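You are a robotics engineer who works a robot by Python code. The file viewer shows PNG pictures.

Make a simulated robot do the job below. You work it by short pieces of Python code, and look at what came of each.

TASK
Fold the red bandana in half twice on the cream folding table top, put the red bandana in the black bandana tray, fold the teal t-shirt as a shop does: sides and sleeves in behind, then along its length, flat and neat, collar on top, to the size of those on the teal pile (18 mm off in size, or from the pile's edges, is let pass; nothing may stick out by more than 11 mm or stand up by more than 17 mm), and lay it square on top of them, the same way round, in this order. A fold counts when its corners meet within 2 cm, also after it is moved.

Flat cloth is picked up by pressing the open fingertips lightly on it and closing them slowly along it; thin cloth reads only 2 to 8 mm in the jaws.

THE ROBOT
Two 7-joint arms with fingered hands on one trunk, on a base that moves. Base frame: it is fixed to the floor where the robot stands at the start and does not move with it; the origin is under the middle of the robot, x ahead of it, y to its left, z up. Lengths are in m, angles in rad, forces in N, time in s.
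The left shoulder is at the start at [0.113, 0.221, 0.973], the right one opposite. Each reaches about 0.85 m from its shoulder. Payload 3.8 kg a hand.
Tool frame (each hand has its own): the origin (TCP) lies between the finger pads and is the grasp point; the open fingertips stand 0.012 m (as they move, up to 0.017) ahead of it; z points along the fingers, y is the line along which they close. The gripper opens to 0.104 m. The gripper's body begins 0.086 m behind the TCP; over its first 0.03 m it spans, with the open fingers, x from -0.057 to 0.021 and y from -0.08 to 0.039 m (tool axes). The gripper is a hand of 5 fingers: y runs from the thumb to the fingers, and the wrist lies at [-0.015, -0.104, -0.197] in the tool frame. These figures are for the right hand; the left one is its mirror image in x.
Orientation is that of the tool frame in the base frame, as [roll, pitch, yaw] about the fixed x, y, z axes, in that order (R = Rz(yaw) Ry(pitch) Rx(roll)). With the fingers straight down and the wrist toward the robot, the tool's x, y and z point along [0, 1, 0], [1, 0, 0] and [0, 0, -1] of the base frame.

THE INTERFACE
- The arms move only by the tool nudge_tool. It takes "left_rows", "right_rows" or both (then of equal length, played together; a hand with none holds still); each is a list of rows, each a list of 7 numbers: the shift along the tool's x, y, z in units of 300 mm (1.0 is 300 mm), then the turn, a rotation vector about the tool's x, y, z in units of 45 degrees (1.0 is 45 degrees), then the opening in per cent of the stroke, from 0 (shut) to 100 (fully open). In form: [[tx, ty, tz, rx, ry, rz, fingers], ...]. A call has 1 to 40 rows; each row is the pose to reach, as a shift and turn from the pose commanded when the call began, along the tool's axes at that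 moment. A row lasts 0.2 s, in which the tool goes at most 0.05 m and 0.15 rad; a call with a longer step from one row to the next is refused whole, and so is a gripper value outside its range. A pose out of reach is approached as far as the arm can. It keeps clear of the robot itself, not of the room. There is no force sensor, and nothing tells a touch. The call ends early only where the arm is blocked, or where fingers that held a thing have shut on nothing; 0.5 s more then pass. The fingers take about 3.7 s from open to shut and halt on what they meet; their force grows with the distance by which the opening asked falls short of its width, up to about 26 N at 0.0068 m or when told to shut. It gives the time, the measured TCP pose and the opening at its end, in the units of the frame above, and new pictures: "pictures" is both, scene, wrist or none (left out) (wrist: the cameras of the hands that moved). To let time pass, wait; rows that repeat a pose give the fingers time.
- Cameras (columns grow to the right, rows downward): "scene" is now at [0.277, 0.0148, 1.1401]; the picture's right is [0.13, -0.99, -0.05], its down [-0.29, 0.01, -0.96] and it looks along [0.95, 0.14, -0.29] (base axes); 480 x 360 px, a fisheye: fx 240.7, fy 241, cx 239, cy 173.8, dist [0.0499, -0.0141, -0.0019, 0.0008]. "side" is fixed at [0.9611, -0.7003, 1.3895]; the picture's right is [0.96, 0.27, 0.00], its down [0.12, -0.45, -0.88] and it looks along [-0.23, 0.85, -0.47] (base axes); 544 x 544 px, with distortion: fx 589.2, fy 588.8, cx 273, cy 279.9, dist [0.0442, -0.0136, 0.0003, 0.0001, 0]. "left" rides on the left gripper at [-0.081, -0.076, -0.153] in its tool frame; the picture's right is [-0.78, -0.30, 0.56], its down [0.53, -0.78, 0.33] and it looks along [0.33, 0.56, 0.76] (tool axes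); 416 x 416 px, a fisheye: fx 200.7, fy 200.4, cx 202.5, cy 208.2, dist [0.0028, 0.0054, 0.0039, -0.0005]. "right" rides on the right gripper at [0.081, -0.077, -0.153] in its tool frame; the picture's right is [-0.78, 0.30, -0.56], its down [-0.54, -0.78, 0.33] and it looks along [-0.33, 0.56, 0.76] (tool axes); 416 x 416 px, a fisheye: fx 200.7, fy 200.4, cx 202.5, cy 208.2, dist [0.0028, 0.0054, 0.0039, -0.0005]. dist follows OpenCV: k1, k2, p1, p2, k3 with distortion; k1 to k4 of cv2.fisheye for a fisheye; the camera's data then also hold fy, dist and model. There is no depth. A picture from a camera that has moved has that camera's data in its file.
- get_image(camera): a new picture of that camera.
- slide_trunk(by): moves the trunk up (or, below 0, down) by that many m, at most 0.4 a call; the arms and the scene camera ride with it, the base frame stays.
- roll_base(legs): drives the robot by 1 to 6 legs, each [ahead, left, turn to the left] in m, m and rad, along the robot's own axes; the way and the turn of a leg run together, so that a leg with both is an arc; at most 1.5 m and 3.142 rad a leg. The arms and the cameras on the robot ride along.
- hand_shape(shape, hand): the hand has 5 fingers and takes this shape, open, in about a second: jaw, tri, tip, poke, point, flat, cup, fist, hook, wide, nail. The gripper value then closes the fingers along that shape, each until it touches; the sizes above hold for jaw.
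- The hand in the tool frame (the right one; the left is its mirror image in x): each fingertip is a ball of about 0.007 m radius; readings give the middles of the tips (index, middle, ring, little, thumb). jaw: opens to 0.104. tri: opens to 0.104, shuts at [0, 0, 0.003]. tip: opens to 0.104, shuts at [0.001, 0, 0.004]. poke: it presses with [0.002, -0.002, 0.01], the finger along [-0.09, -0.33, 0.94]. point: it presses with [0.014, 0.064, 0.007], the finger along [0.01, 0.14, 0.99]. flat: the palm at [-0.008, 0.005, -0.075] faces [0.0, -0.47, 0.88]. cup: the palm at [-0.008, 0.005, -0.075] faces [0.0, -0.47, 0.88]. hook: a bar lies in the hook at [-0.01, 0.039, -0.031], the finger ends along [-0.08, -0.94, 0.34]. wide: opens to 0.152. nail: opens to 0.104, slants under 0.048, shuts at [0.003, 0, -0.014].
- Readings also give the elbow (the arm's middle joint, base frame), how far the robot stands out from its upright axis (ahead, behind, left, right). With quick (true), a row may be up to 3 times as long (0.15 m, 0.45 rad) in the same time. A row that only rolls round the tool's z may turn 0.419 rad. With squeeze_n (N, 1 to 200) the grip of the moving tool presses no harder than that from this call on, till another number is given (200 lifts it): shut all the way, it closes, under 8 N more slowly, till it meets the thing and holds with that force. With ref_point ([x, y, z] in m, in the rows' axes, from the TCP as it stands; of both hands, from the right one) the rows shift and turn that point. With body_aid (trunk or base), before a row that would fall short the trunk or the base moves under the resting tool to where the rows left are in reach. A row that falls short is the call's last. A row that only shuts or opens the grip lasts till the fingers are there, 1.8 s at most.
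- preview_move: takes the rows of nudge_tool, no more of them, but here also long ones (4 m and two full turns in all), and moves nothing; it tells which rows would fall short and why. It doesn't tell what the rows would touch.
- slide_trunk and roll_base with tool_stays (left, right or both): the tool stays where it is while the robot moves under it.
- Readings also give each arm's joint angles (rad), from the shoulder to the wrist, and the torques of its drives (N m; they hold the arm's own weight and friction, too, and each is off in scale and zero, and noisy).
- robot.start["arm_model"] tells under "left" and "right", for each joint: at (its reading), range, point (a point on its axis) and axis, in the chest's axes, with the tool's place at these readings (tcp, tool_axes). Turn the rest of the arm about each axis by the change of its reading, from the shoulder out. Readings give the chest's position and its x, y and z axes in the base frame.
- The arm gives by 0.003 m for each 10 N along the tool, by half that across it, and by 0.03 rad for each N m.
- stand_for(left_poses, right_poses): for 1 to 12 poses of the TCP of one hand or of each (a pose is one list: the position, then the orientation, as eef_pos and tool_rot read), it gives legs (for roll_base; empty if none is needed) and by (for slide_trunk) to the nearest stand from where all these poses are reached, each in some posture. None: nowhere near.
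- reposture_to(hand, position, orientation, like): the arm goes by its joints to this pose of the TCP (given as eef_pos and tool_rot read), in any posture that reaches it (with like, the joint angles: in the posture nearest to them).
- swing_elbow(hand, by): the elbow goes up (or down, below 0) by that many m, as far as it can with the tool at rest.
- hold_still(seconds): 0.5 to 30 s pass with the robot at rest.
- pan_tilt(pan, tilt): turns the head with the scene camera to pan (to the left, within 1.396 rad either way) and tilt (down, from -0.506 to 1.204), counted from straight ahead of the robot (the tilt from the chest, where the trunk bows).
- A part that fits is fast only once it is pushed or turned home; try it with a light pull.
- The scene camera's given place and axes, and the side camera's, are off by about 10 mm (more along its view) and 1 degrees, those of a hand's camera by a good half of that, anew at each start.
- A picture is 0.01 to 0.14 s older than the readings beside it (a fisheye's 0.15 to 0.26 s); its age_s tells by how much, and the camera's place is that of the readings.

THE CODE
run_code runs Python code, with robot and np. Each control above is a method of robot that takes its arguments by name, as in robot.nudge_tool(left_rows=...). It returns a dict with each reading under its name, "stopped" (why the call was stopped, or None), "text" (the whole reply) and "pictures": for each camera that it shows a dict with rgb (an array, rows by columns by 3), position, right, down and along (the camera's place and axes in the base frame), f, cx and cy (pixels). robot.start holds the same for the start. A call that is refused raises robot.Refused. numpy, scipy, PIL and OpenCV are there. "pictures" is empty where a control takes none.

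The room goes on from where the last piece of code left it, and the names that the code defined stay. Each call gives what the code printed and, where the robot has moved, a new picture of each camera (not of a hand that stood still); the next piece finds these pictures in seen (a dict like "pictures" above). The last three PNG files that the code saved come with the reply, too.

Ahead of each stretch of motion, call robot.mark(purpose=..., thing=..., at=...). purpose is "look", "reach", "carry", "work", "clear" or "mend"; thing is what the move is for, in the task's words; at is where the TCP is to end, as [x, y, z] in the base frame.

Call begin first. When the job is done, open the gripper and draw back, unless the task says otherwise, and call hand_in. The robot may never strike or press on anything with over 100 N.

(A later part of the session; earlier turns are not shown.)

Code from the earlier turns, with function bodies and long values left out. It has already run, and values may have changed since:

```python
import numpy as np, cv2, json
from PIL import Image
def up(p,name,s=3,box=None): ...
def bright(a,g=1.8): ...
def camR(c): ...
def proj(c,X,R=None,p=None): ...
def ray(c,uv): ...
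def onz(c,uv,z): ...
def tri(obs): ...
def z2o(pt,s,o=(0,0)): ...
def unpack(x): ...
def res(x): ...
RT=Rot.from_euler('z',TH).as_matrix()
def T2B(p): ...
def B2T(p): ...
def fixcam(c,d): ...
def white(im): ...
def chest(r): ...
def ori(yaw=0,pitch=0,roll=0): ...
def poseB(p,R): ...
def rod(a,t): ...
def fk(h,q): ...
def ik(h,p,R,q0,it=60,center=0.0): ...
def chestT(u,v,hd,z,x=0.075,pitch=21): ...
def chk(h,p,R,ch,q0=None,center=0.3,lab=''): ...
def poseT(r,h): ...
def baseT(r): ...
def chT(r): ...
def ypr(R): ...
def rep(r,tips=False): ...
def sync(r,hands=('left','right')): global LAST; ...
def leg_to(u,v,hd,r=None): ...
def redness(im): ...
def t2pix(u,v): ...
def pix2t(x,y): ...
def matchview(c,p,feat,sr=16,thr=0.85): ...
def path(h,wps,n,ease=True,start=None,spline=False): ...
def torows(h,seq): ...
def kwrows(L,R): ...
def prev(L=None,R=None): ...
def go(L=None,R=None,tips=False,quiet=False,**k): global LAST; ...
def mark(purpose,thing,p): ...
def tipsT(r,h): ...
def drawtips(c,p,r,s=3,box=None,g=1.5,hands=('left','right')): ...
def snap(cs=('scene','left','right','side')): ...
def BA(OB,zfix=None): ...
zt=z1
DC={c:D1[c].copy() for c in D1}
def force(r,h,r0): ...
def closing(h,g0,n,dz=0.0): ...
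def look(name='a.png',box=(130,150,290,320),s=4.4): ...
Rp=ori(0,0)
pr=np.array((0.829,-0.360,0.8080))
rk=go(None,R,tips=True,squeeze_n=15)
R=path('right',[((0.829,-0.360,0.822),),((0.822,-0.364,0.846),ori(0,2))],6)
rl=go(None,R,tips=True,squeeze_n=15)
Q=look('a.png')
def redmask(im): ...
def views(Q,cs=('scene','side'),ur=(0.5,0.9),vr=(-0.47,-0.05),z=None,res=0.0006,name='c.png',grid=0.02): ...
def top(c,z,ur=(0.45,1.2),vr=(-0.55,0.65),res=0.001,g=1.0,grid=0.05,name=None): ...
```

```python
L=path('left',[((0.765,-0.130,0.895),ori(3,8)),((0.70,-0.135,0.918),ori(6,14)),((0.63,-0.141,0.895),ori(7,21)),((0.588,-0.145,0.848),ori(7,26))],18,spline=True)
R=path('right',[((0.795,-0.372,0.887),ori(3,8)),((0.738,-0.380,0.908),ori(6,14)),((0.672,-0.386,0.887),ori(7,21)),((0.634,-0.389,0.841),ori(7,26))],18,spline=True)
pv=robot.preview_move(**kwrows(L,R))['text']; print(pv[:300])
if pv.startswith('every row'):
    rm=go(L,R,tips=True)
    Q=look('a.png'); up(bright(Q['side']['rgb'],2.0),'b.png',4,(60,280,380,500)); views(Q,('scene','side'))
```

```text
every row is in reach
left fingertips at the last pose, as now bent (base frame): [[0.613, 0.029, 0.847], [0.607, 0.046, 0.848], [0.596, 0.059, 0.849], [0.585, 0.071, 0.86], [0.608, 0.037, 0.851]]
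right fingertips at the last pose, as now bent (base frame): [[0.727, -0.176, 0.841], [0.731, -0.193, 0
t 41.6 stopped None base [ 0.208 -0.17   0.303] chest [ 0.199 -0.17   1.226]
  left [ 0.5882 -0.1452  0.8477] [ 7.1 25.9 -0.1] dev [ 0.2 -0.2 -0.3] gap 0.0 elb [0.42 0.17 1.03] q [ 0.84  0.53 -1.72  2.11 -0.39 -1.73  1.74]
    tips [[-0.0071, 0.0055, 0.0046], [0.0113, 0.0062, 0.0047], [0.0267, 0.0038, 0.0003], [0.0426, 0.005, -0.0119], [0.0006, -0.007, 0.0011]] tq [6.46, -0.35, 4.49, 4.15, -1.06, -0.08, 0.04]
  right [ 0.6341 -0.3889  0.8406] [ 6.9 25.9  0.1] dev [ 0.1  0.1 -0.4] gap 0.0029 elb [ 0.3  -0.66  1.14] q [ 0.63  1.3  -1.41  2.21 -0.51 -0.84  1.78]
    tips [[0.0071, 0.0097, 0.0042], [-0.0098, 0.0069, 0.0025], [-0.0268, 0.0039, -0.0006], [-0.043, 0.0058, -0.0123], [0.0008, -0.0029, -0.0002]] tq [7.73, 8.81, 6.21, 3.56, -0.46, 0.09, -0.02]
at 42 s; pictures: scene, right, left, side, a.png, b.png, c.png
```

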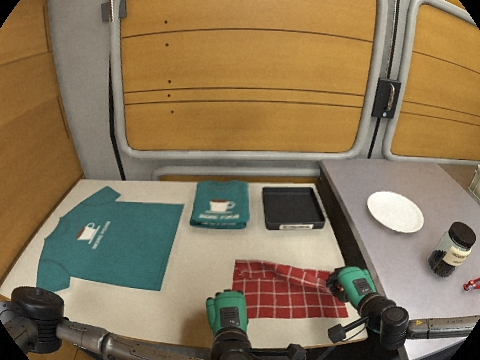

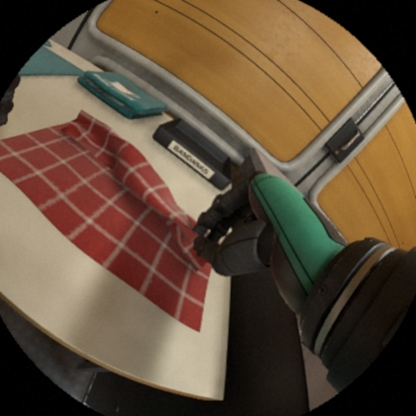

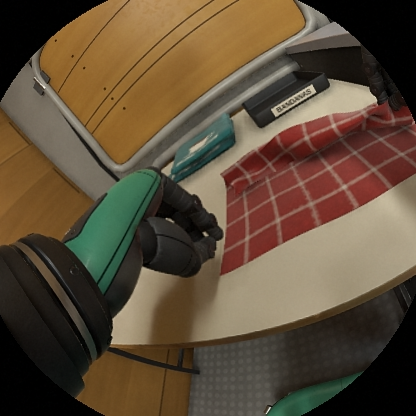

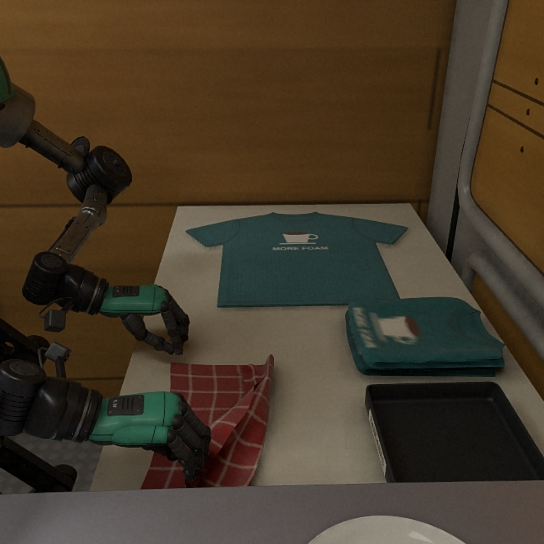

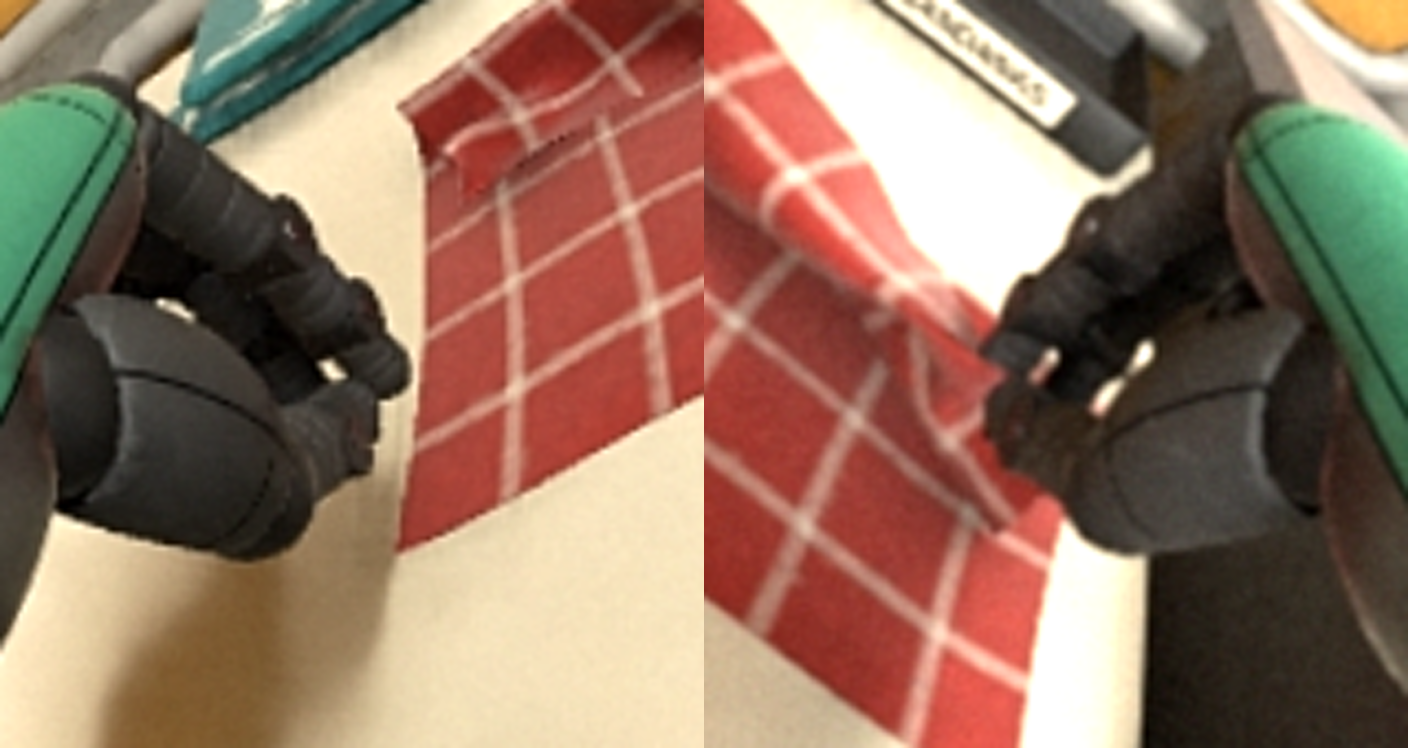

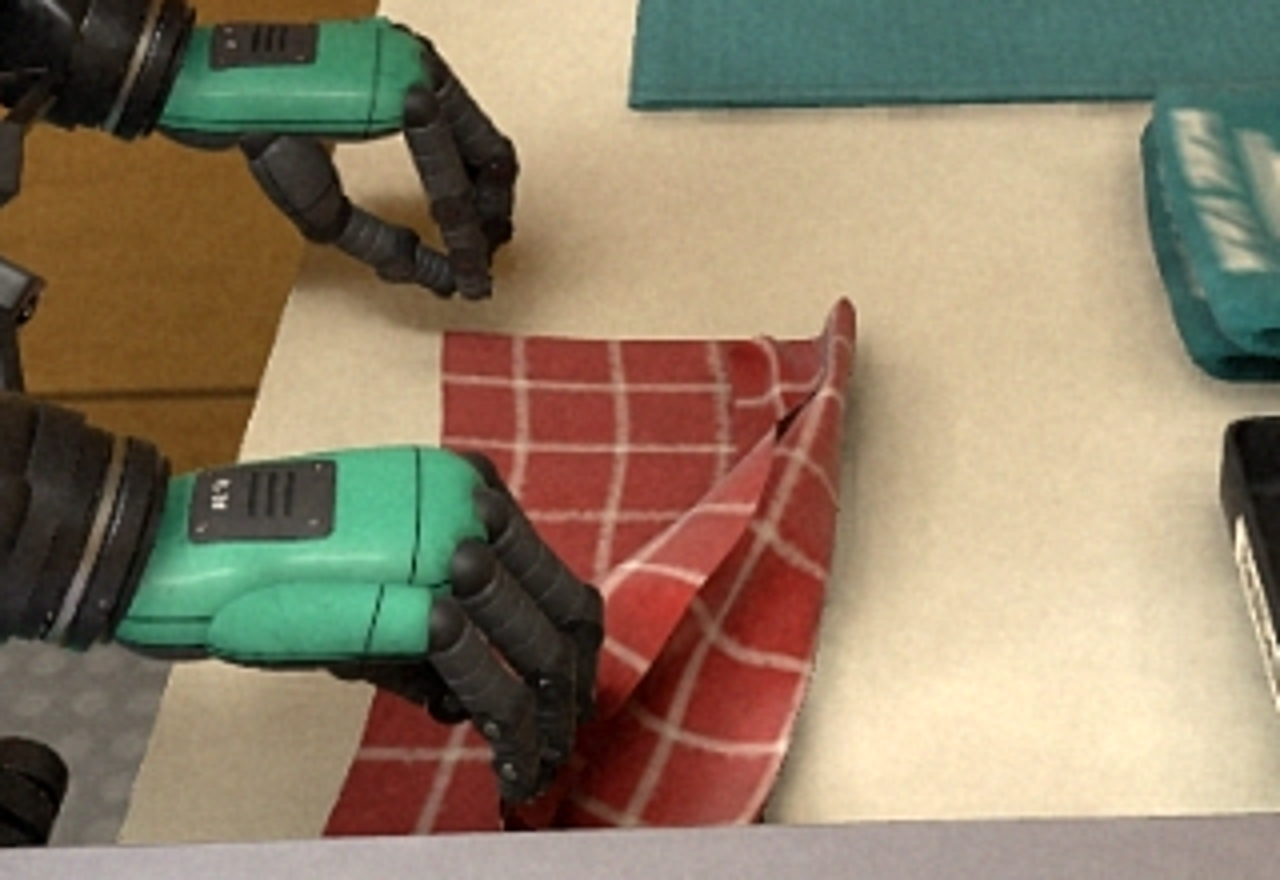

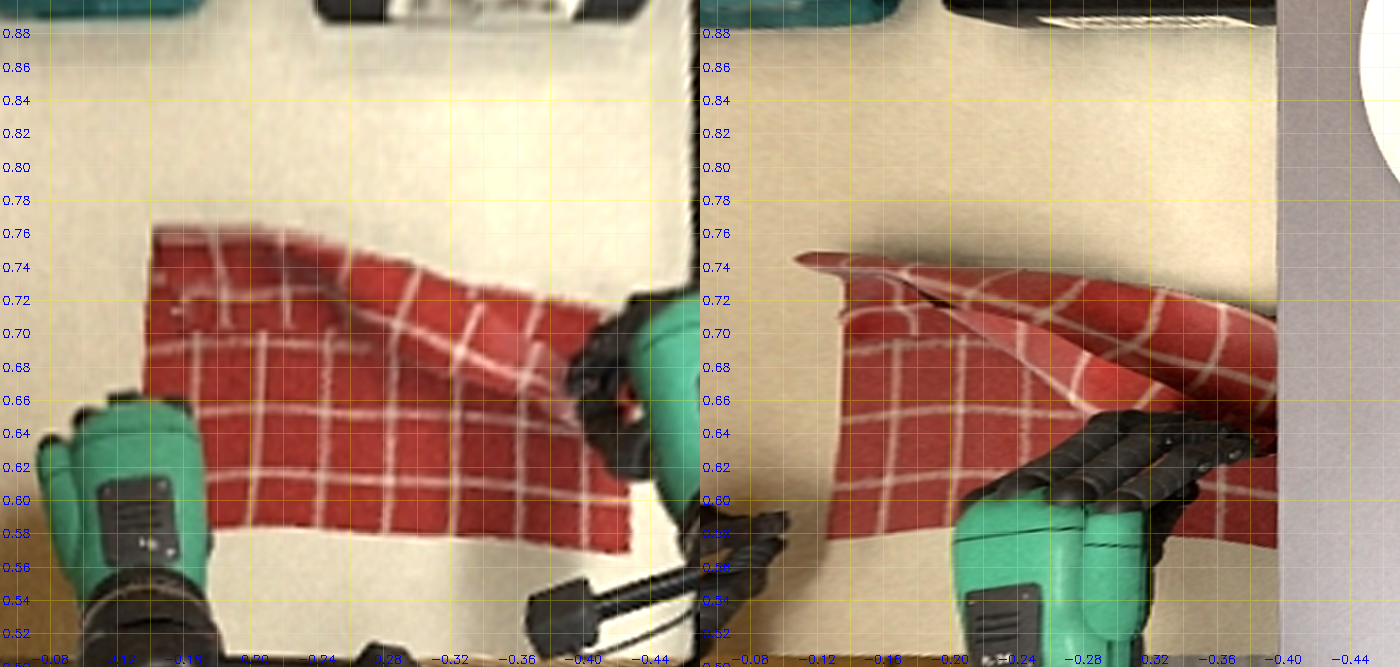

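```python
up(bright(Q['side']['rgb'],2.4),'a.png',12,(200,340,300,430))
up(bright(Q['left']['rgb'],1.7),'b.png',8,(205,90,400,240))
up(bright(Q['right']['rgb'],1.9),'c.png',8,(30,95,220,290))
```

```text
at 42 s; pictures: a.png, b.png, c.png
```

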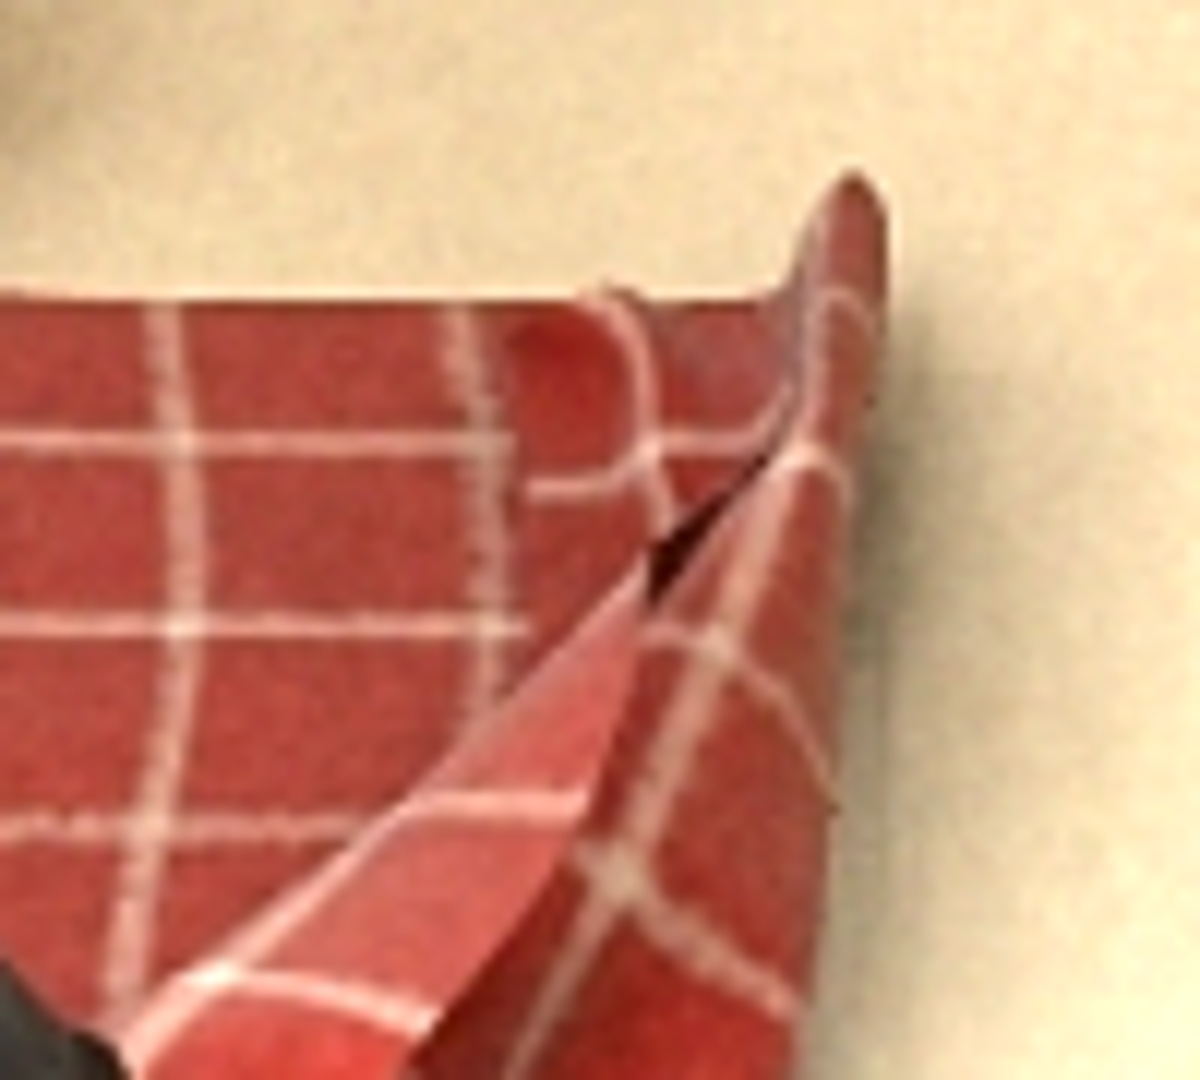

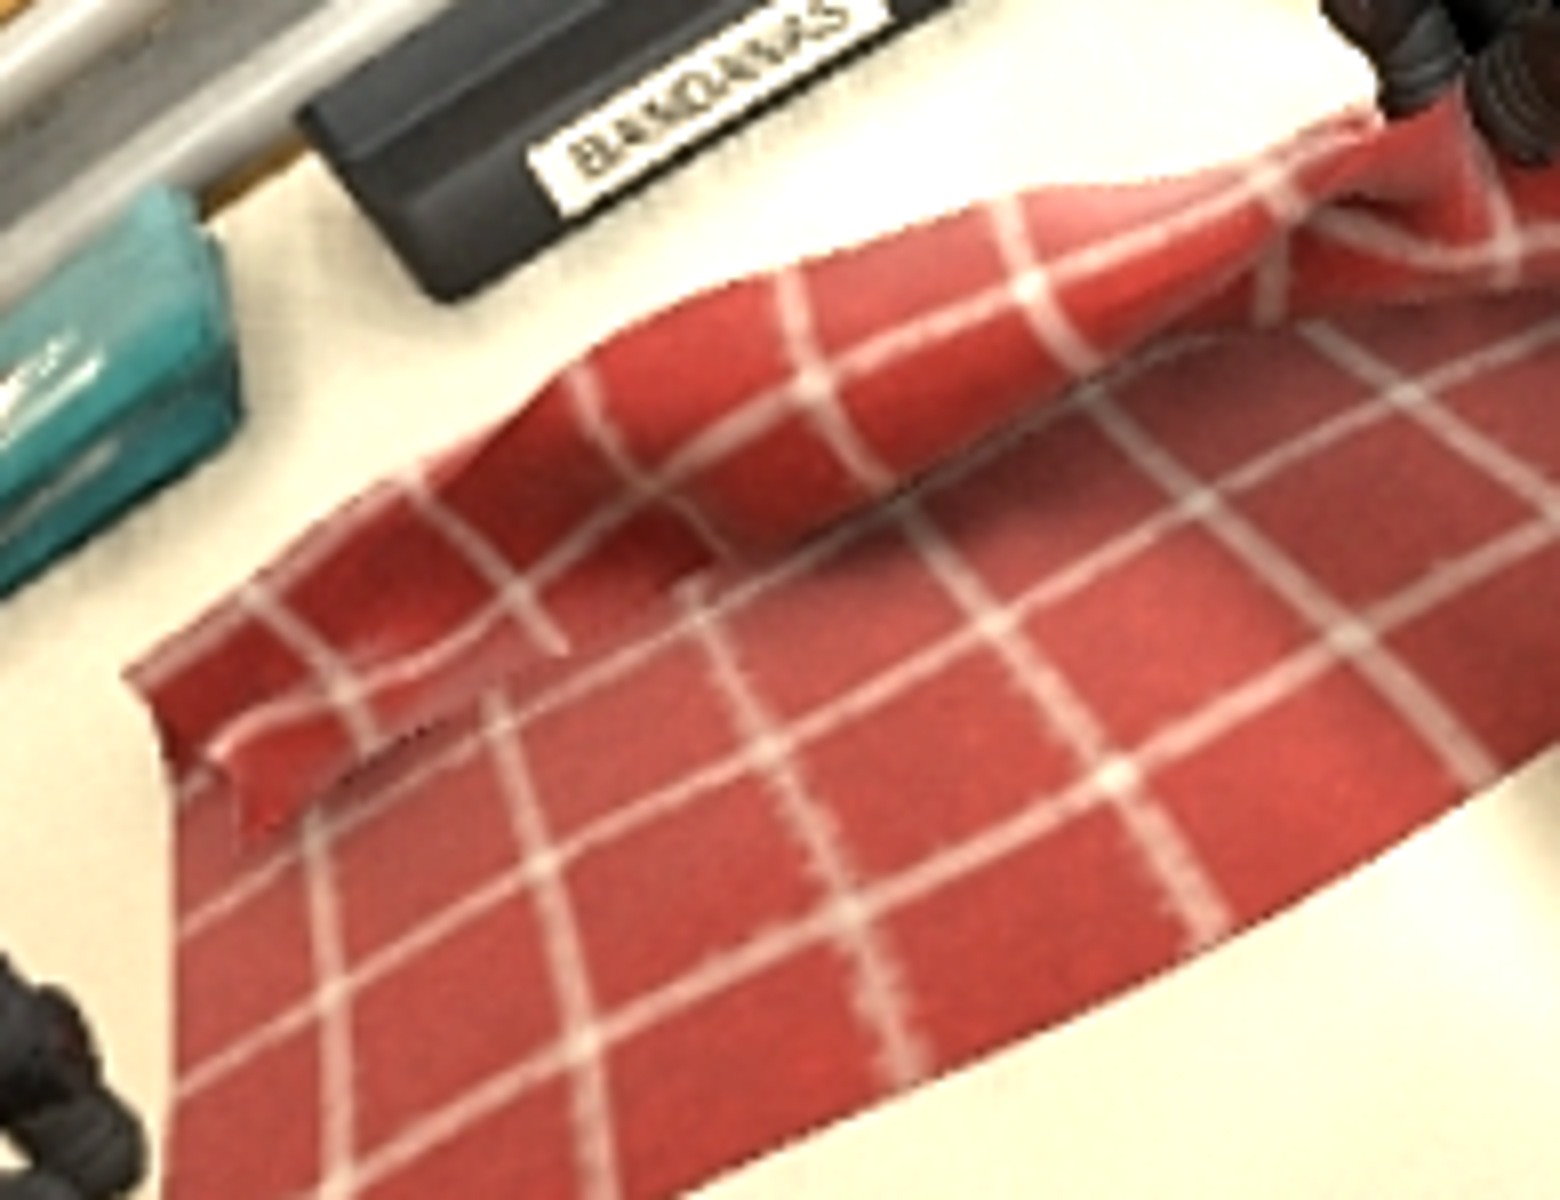

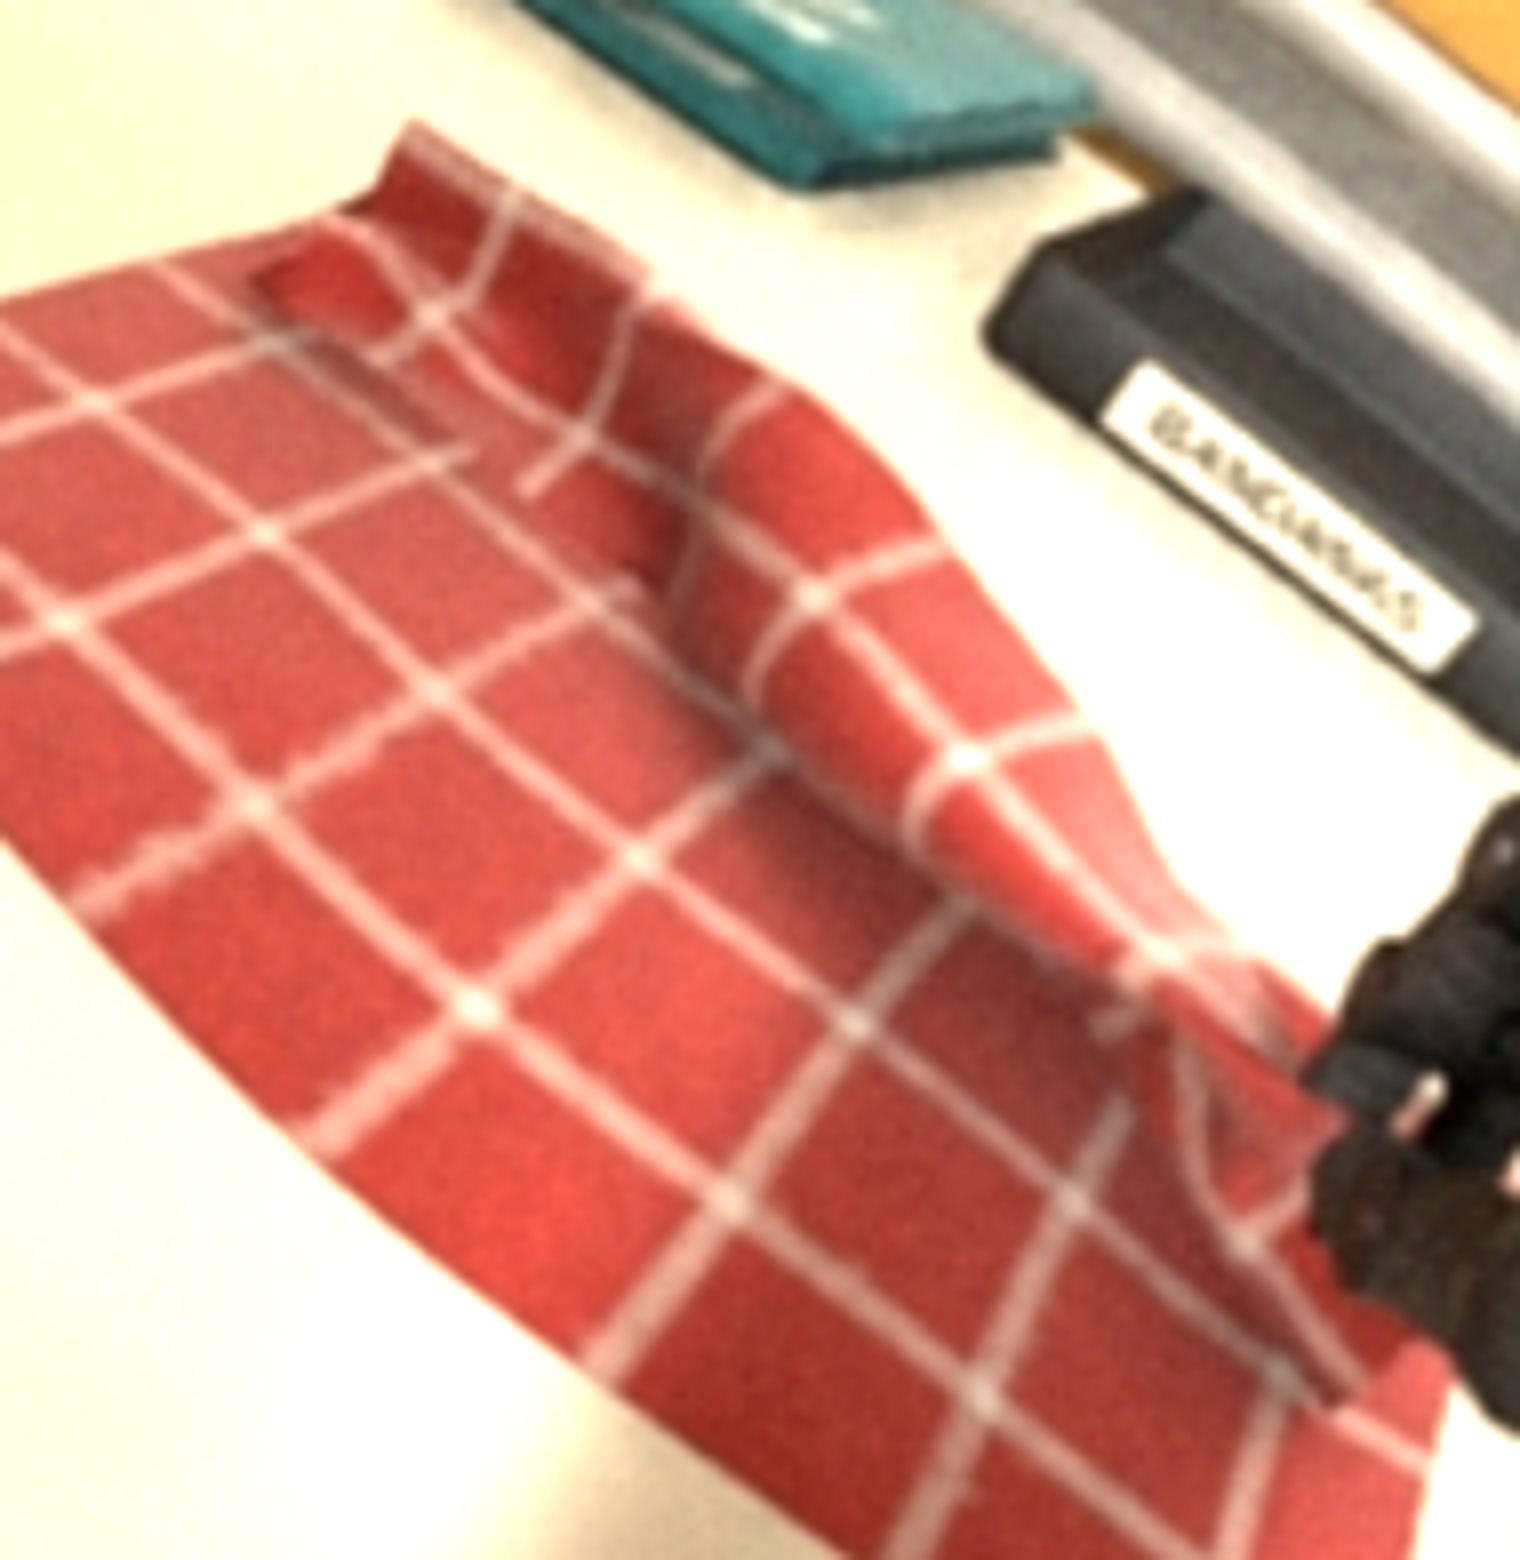

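```python
mark('mend','red bandana',(0.82,-0.40,0.82))
R=path('right',[((0.68,-0.392,0.89),ori(4,24)),((0.745,-0.396,0.90),ori(2,20)),((0.805,-0.402,0.868),ori(0,16)),((0.828,-0.405,0.835),ori(0,14))],14,spline=True)
L=path('left',[((0.60,-0.14,0.875),ori(0,10),15),((0.66,-0.13,0.88),ori(0,0),30)],14)
rn=go(L,R,tips=True,squeeze_n=15)
Q=snap(); up(bright(Q['side']['rgb'],2.0),'b.png',4,(90,280,410,500)); views(Q,('scene','left'))
up(bright(Q['left']['rgb'],1.5),'a.png',5,(180,90,416,340))
```

```text
t 45.0 stopped None base [ 0.208 -0.17   0.303] chest [ 0.2   -0.17   1.225]
  left [ 0.6607 -0.1307  0.8804] [-0.1  0.1  0.1] dev [ 0.7 -0.7  0.4] gap 0.0319 elb [0.45 0.2  1.08] q [ 1.02  0.61 -1.37  2.    0.41 -1.46  1.34]
    tips [[-0.0063, 0.0234, 0.0043], [0.0108, 0.022, 0.0047], [0.0264, 0.0229, 0.0002], [0.0433, 0.0258, -0.0123], [-0.0003, -0.0229, 0.0031]] tq [8.86, 0.7, 5.97, 3.14, -0.79, 0.15, 0.03]
  right [ 0.8274 -0.4049  0.8349] [-0.1 14.2  0.1] dev [-0.6  0.1 -0.1] gap 0.0029 elb [ 0.42 -0.59  1.11] q [ 1.04  0.86 -1.39  1.51  0.34 -0.7   1.19]
    tips [[0.0071, 0.0097, 0.0042], [-0.0098, 0.0069, 0.0025], [-0.0268, 0.0039, -0.0006], [-0.043, 0.0058, -0.0123], [0.0008, -0.0029, -0.0002]] tq [15.53, 4.24, 9.33, 2.04, -0.41, 0.78, 0.05]
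at 45 s; pictures: scene, right, left, side, b.png, c.png, a.png
```

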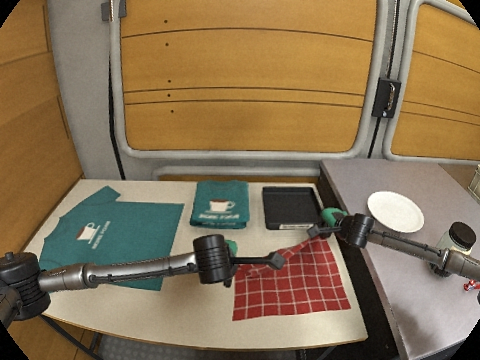

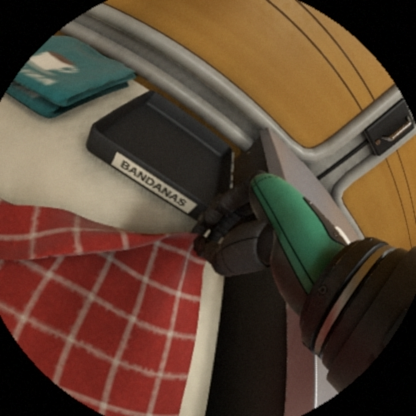

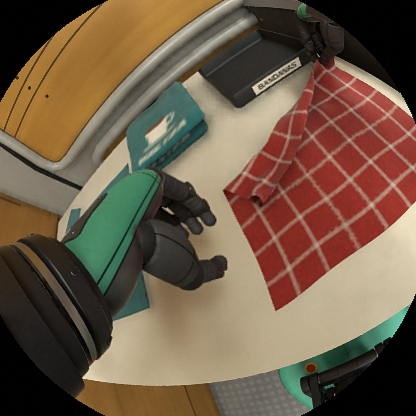

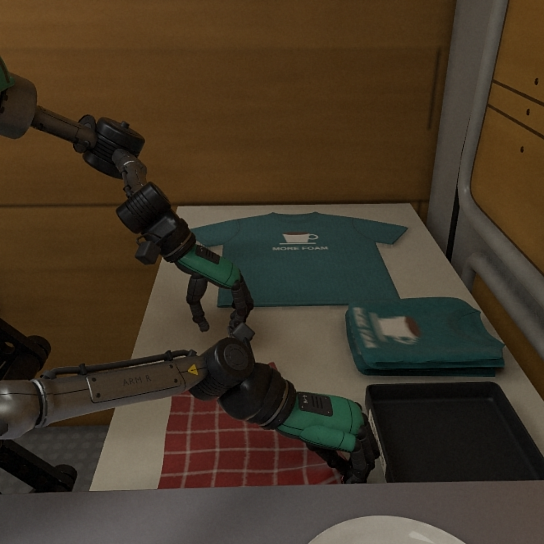

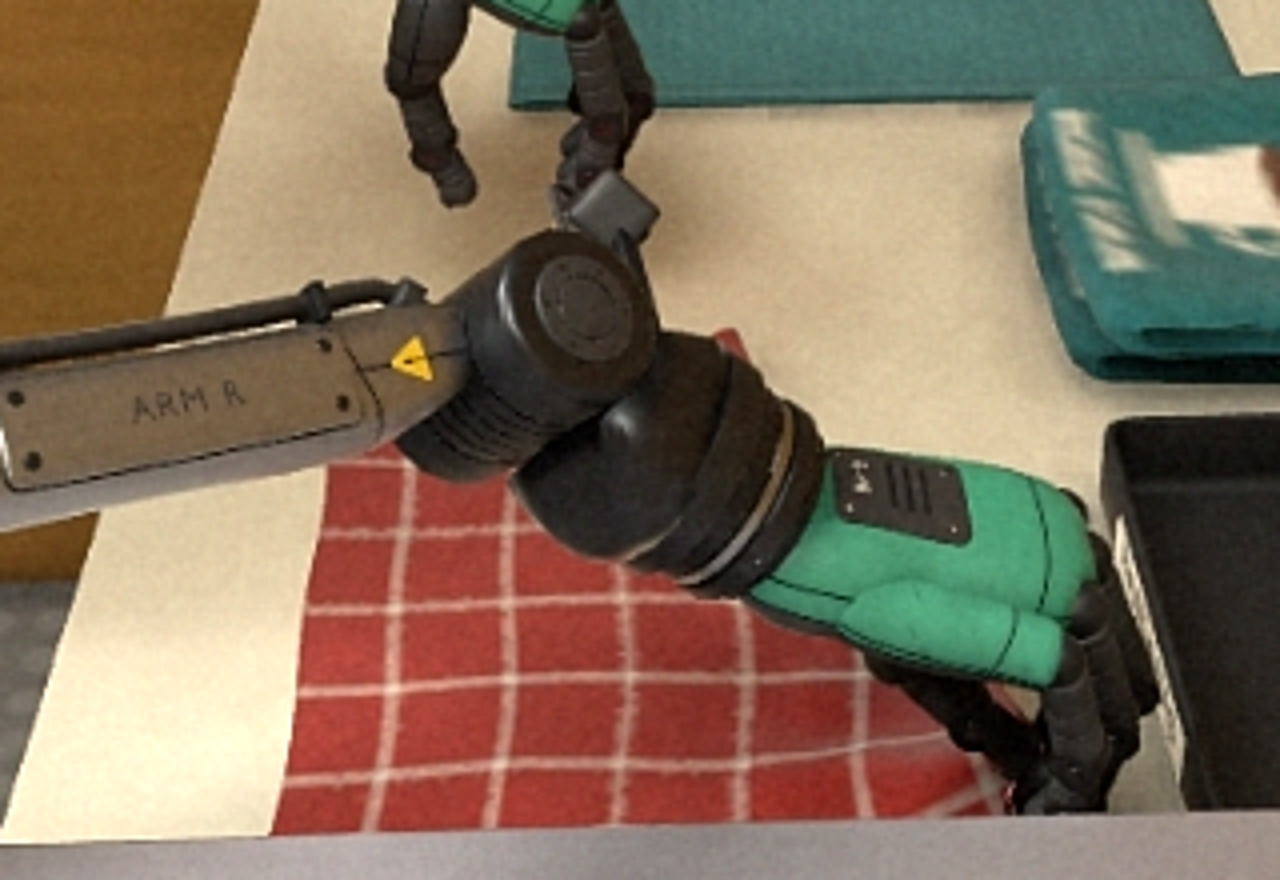

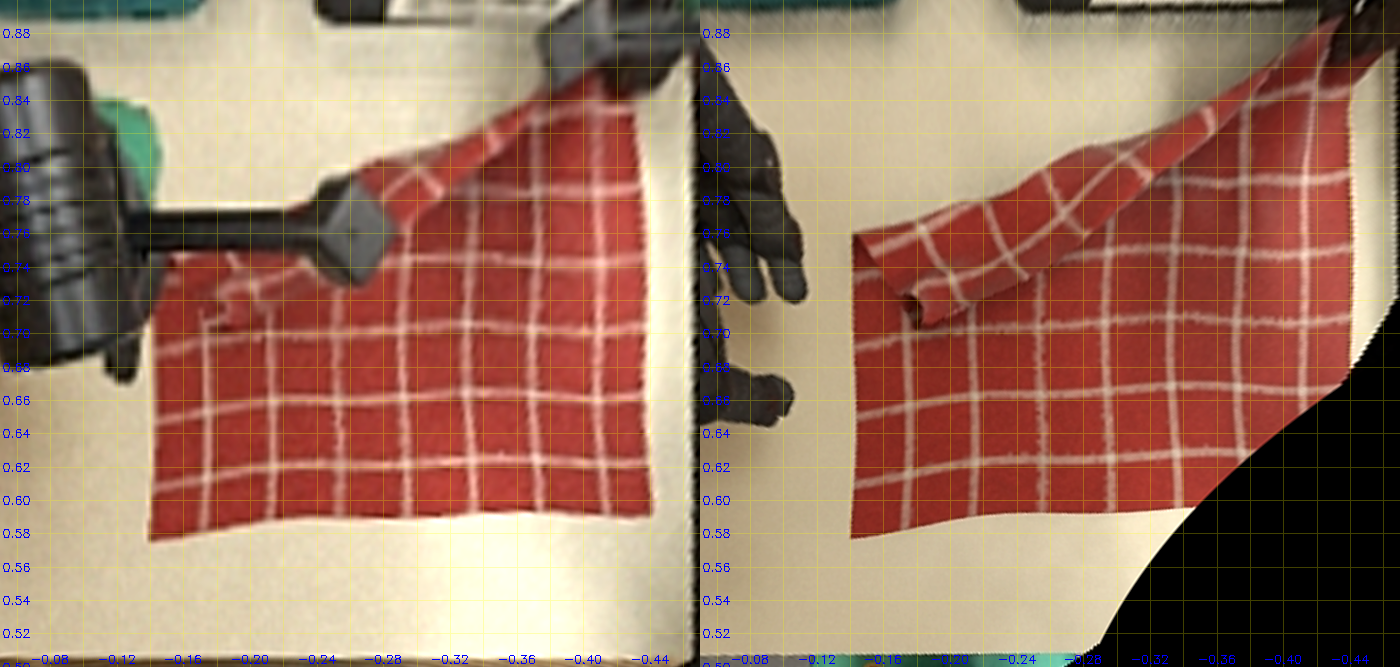

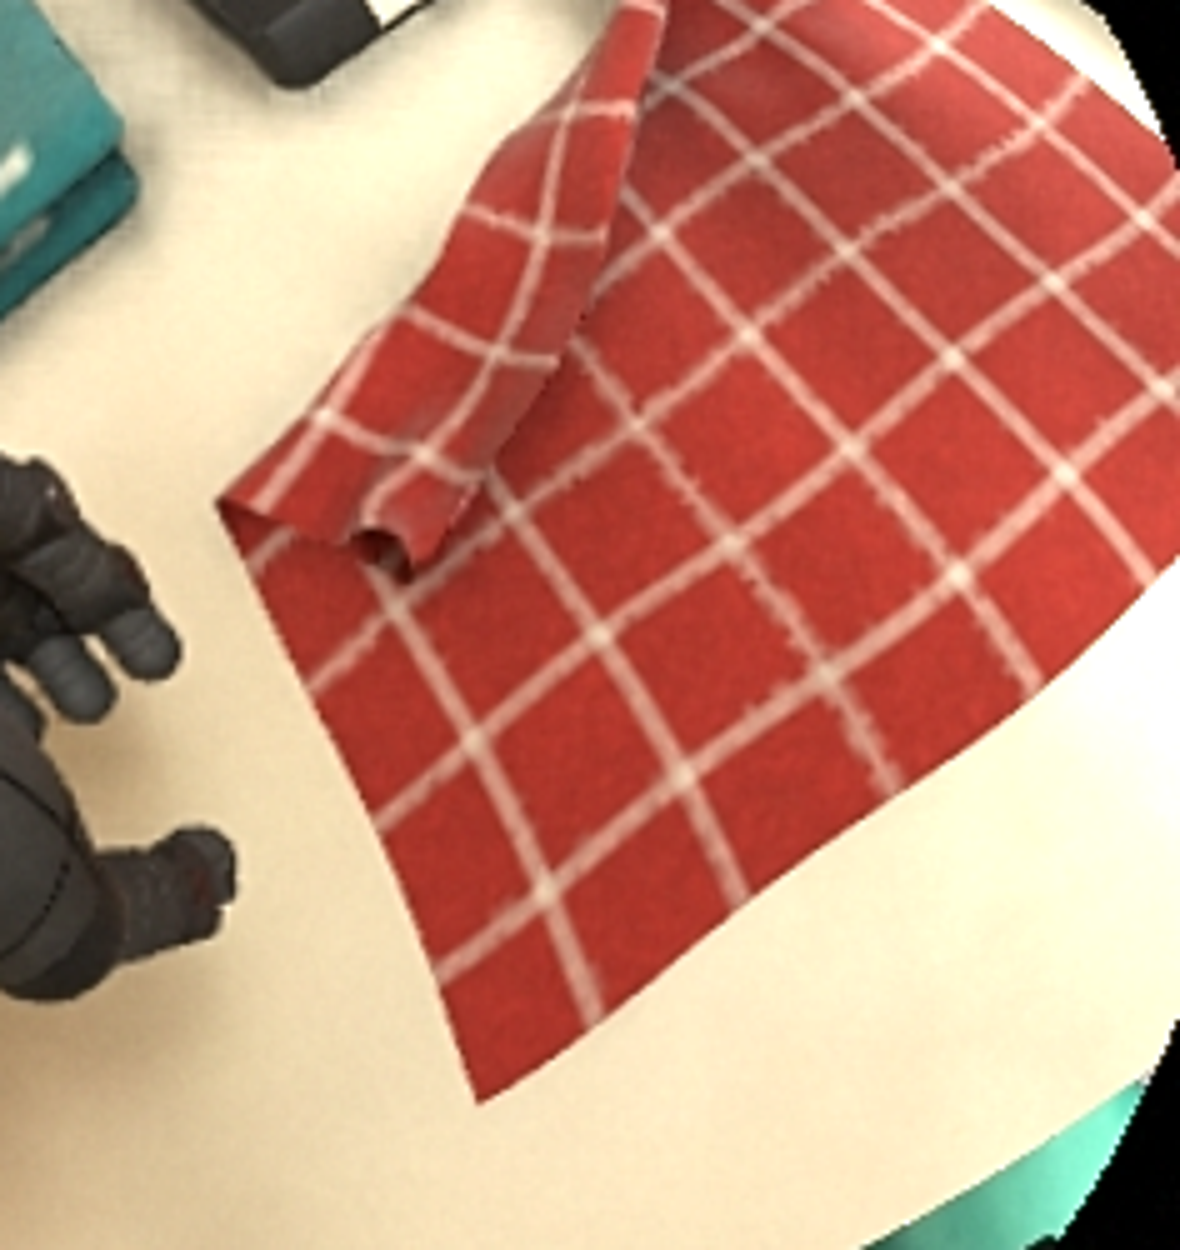

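```python
up(bright(Q['left']['rgb'],1.5),'a.png',14,(215,150,300,220))
up(bright(Q['scene']['rgb'],1.2),'b.png',14,(220,245,300,300))
fl=fixcam(Q['left'],DC['left'])
for n,uv,zs in [('tip',(410,582),(0.802,)),('archtop',(380,528),(0.808,0.814,0.82)),('archback',(350,540),(0.803,0.808)),('loop',(220,500),(0.81,0.82,0.83)),('edge2',(480,478),(0.803,0.81)),('edge3',(558,360),(0.803,0.812,0.82)),('NL',(480,1103),(0.8005,)),('l4',(255,570),(0.8005,))]:
    print(n,[B2T(onz(fl,z2o(uv,5,(180,90)),z)).round(3) for z in zs])
print(B2T(fl['position']),B2T(fixcam(Q['scene'],DC['scene'])['position']))
```

```text
tip [array([ 0.702, -0.18 ,  0.802])]
archtop [array([ 0.717, -0.181,  0.808]), array([ 0.713, -0.182,  0.814]), array([ 0.71 , -0.183,  0.82 ])]
archback [array([ 0.721, -0.172,  0.803]), array([ 0.719, -0.173,  0.808])]
loop [array([ 0.752, -0.146,  0.81 ]), array([ 0.745, -0.148,  0.82 ]), array([ 0.737, -0.151,  0.83 ])]
edge2 [array([ 0.715, -0.21 ,  0.803]), array([ 0.711, -0.21 ,  0.81 ])]
edge3 [array([ 0.732, -0.246,  0.803]), array([ 0.726, -0.245,  0.812]), array([ 0.721, -0.244,  0.82 ])]
NL [array([ 0.577, -0.141,  0.8  ])]
l4 [array([ 0.732, -0.144,  0.8  ])]
[ 0.58464102 -0.20659335  1.03594781] [ 0.33527435 -0.15902691  1.36828739]
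at 45 s; pictures: a.png, b.png
```

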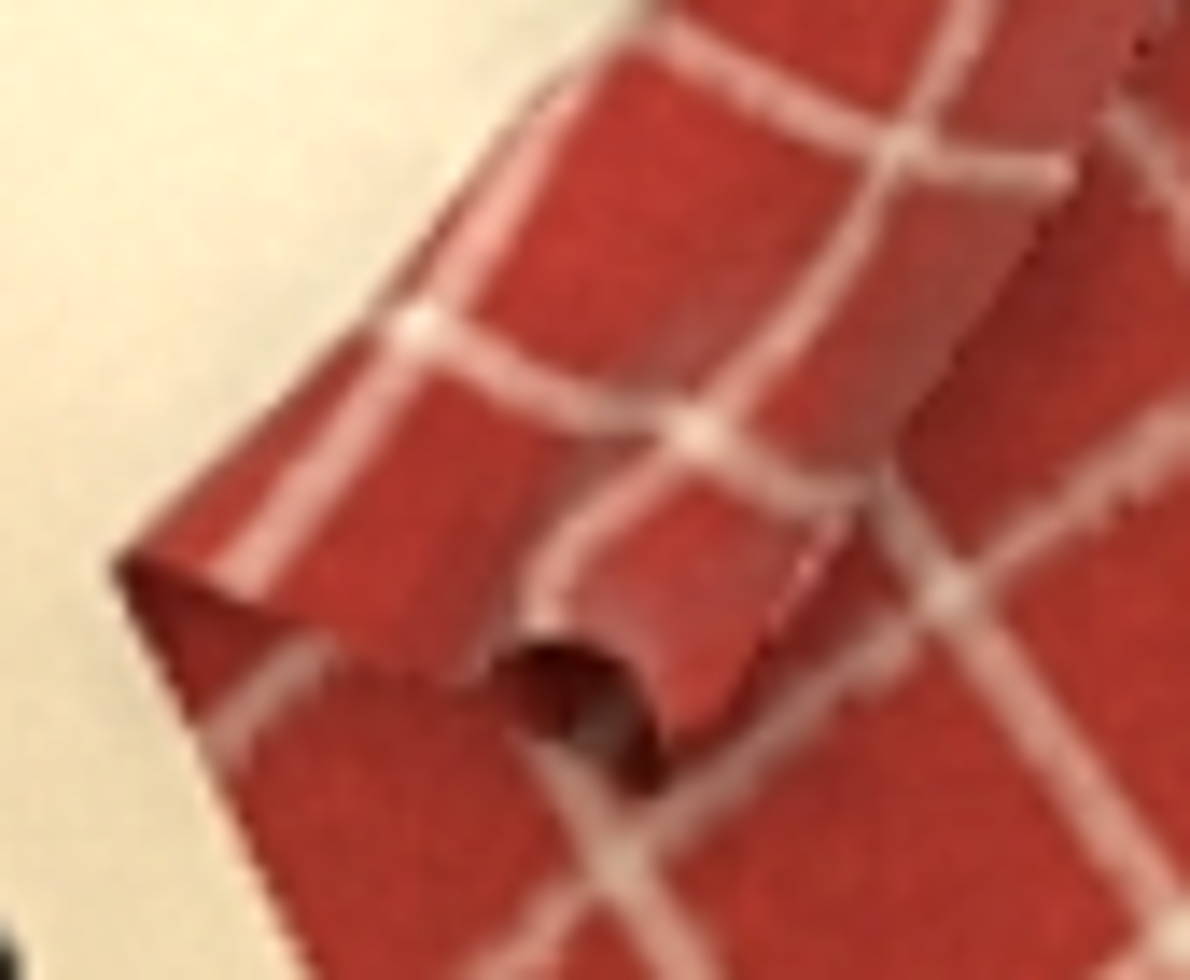

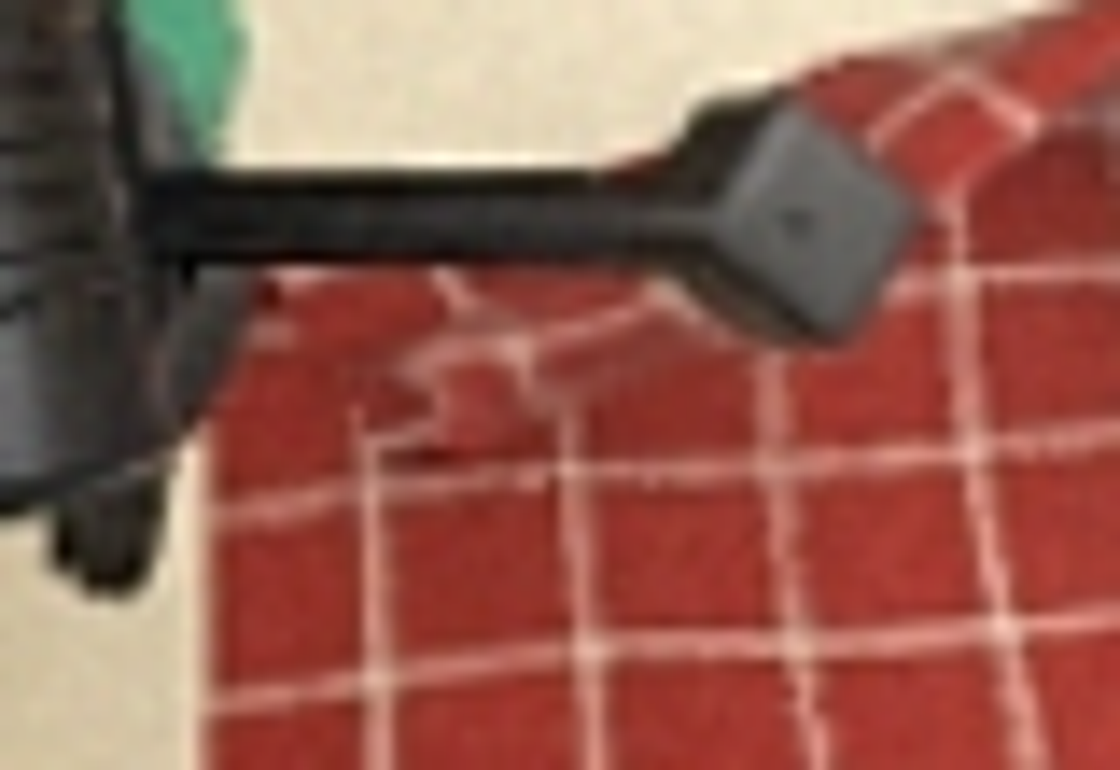

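```python
mark('mend','red bandana',(0.575,-0.36,0.81))
R=path('right',[((0.822,-0.405,0.818),ori(0,10),0)],3)
R+=[[R[-1][0],R[-1][1],g] for g in (10,22)]
R+=path('right',[((0.815,-0.403,0.85),ori(5,8),32),((0.70,-0.375,0.875),ori(45,3),55),((0.625,-0.36,0.85),ori(72,1),70),((0.622,-0.36,0.818),ori(72,1),70)],18,start=R[-1])
L=path('left',[((0.62,-0.15,0.88),ori(0,-2),95)],len(R))
pv=robot.preview_move(**kwrows(L,R))['text']; print(pv[:200])
if pv.startswith('every row'):
    ro=go(L,R,tips=True)
    ro=go(None,path('right',[((0.622,-0.36,0.808),)],2),tips=True)
    Q=snap(); views(Q,('scene','left'));up(bright(Q['side']['rgb'],2.0),'b.png',4,(90,280,410,500))
```

```text
every row is in reach
left fingertips at the last pose, as now bent (base frame): [[0.661, 0.039, 0.875], [0.655, 0.055, 0.875], [0.651, 0.07, 0.879], [0.649, 0.086, 0.891], [0.615, 0.031, 0.878]]
rig
t 50.0 stopped None base [ 0.208 -0.17   0.303] chest [ 0.2   -0.17   1.225]
  left [ 0.6208 -0.1507  0.88  ] [-0.  -2.   0.1] dev [ 0.8 -0.7  0. ] gap 0.0976 elb [0.45 0.19 1.07] q [ 1.    0.57 -1.41  2.07  0.41 -1.55  1.41]
    tips [[-0.0058, 0.056, 0.0037], [0.0108, 0.0562, 0.0043], [0.0277, 0.056, 0.0007], [0.0425, 0.0563, -0.018], [0.0002, -0.0571, 0.0018]] tq [8.83, -0.85, 6.02, 2.97, -0.68, 0.12, -0.03]
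  right [ 0.6217 -0.3596  0.8173] [72.   1.2 -0.1] dev [-0.3  0.4 -0.7] gap 0.0741 elb [ 0.36 -0.65  1.15] q [ 1.14  1.16 -1.61  1.83  1.78 -0.62 -0.87]
    tips [[0.006, 0.0426, 0.0045], [-0.0111, 0.0431, 0.0045], [-0.0273, 0.0429, -0.0002], [-0.0428, 0.0437, -0.0134], [-0.0001, -0.0439, 0.0028]] tq [12.05, 5.16, 7.66, 2.35, 0.3, 0.99, -0.08]
t 50.8 stopped None base [ 0.208 -0.17   0.303] chest [ 0.199 -0.169  1.225]
  left [ 0.6201 -0.1502  0.8804] [ 0.  -1.9 -0. ] dev [ 0.1 -0.2  0.4] gap 0.0976 elb [0.45 0.19 1.07] q [ 1.    0.57 -1.41  2.07  0.41 -1.55  1.41]
    tips [[-0.0058, 0.056, 0.0037], [0.0108, 0.0562, 0.0043], [0.0277, 0.056, 0.0007], [0.0425, 0.0563, -0.018], [0.0002, -0.0571, 0.0018]] tq [8.57, -0.49, 5.94, 3.03, -0.74, 0.15, 0.02]
  right [ 0.6226 -0.3592  0.8105] [71.9  1.  -0.2] dev [0.6 0.8 2.5] gap 0.0741 elb [ 0.37 -0.65  1.15] q [ 1.13  1.15 -1.61  1.81  1.77 -0.62 -0.88]
    tips [[0.006, 0.0426, 0.0045], [-0.0111, 0.0431, 0.0045], [-0.0273, 0.0429, -0.0002], [-0.0428, 0.0437, -0.0134], [0.0006, -0.0447, 0.0033]] tq [10.46, 4.89, 5.46, 1.35, 0.11, 0.52, -0.04]
at 51 s; pictures: scene, right, left, side, c.png, b.png
```

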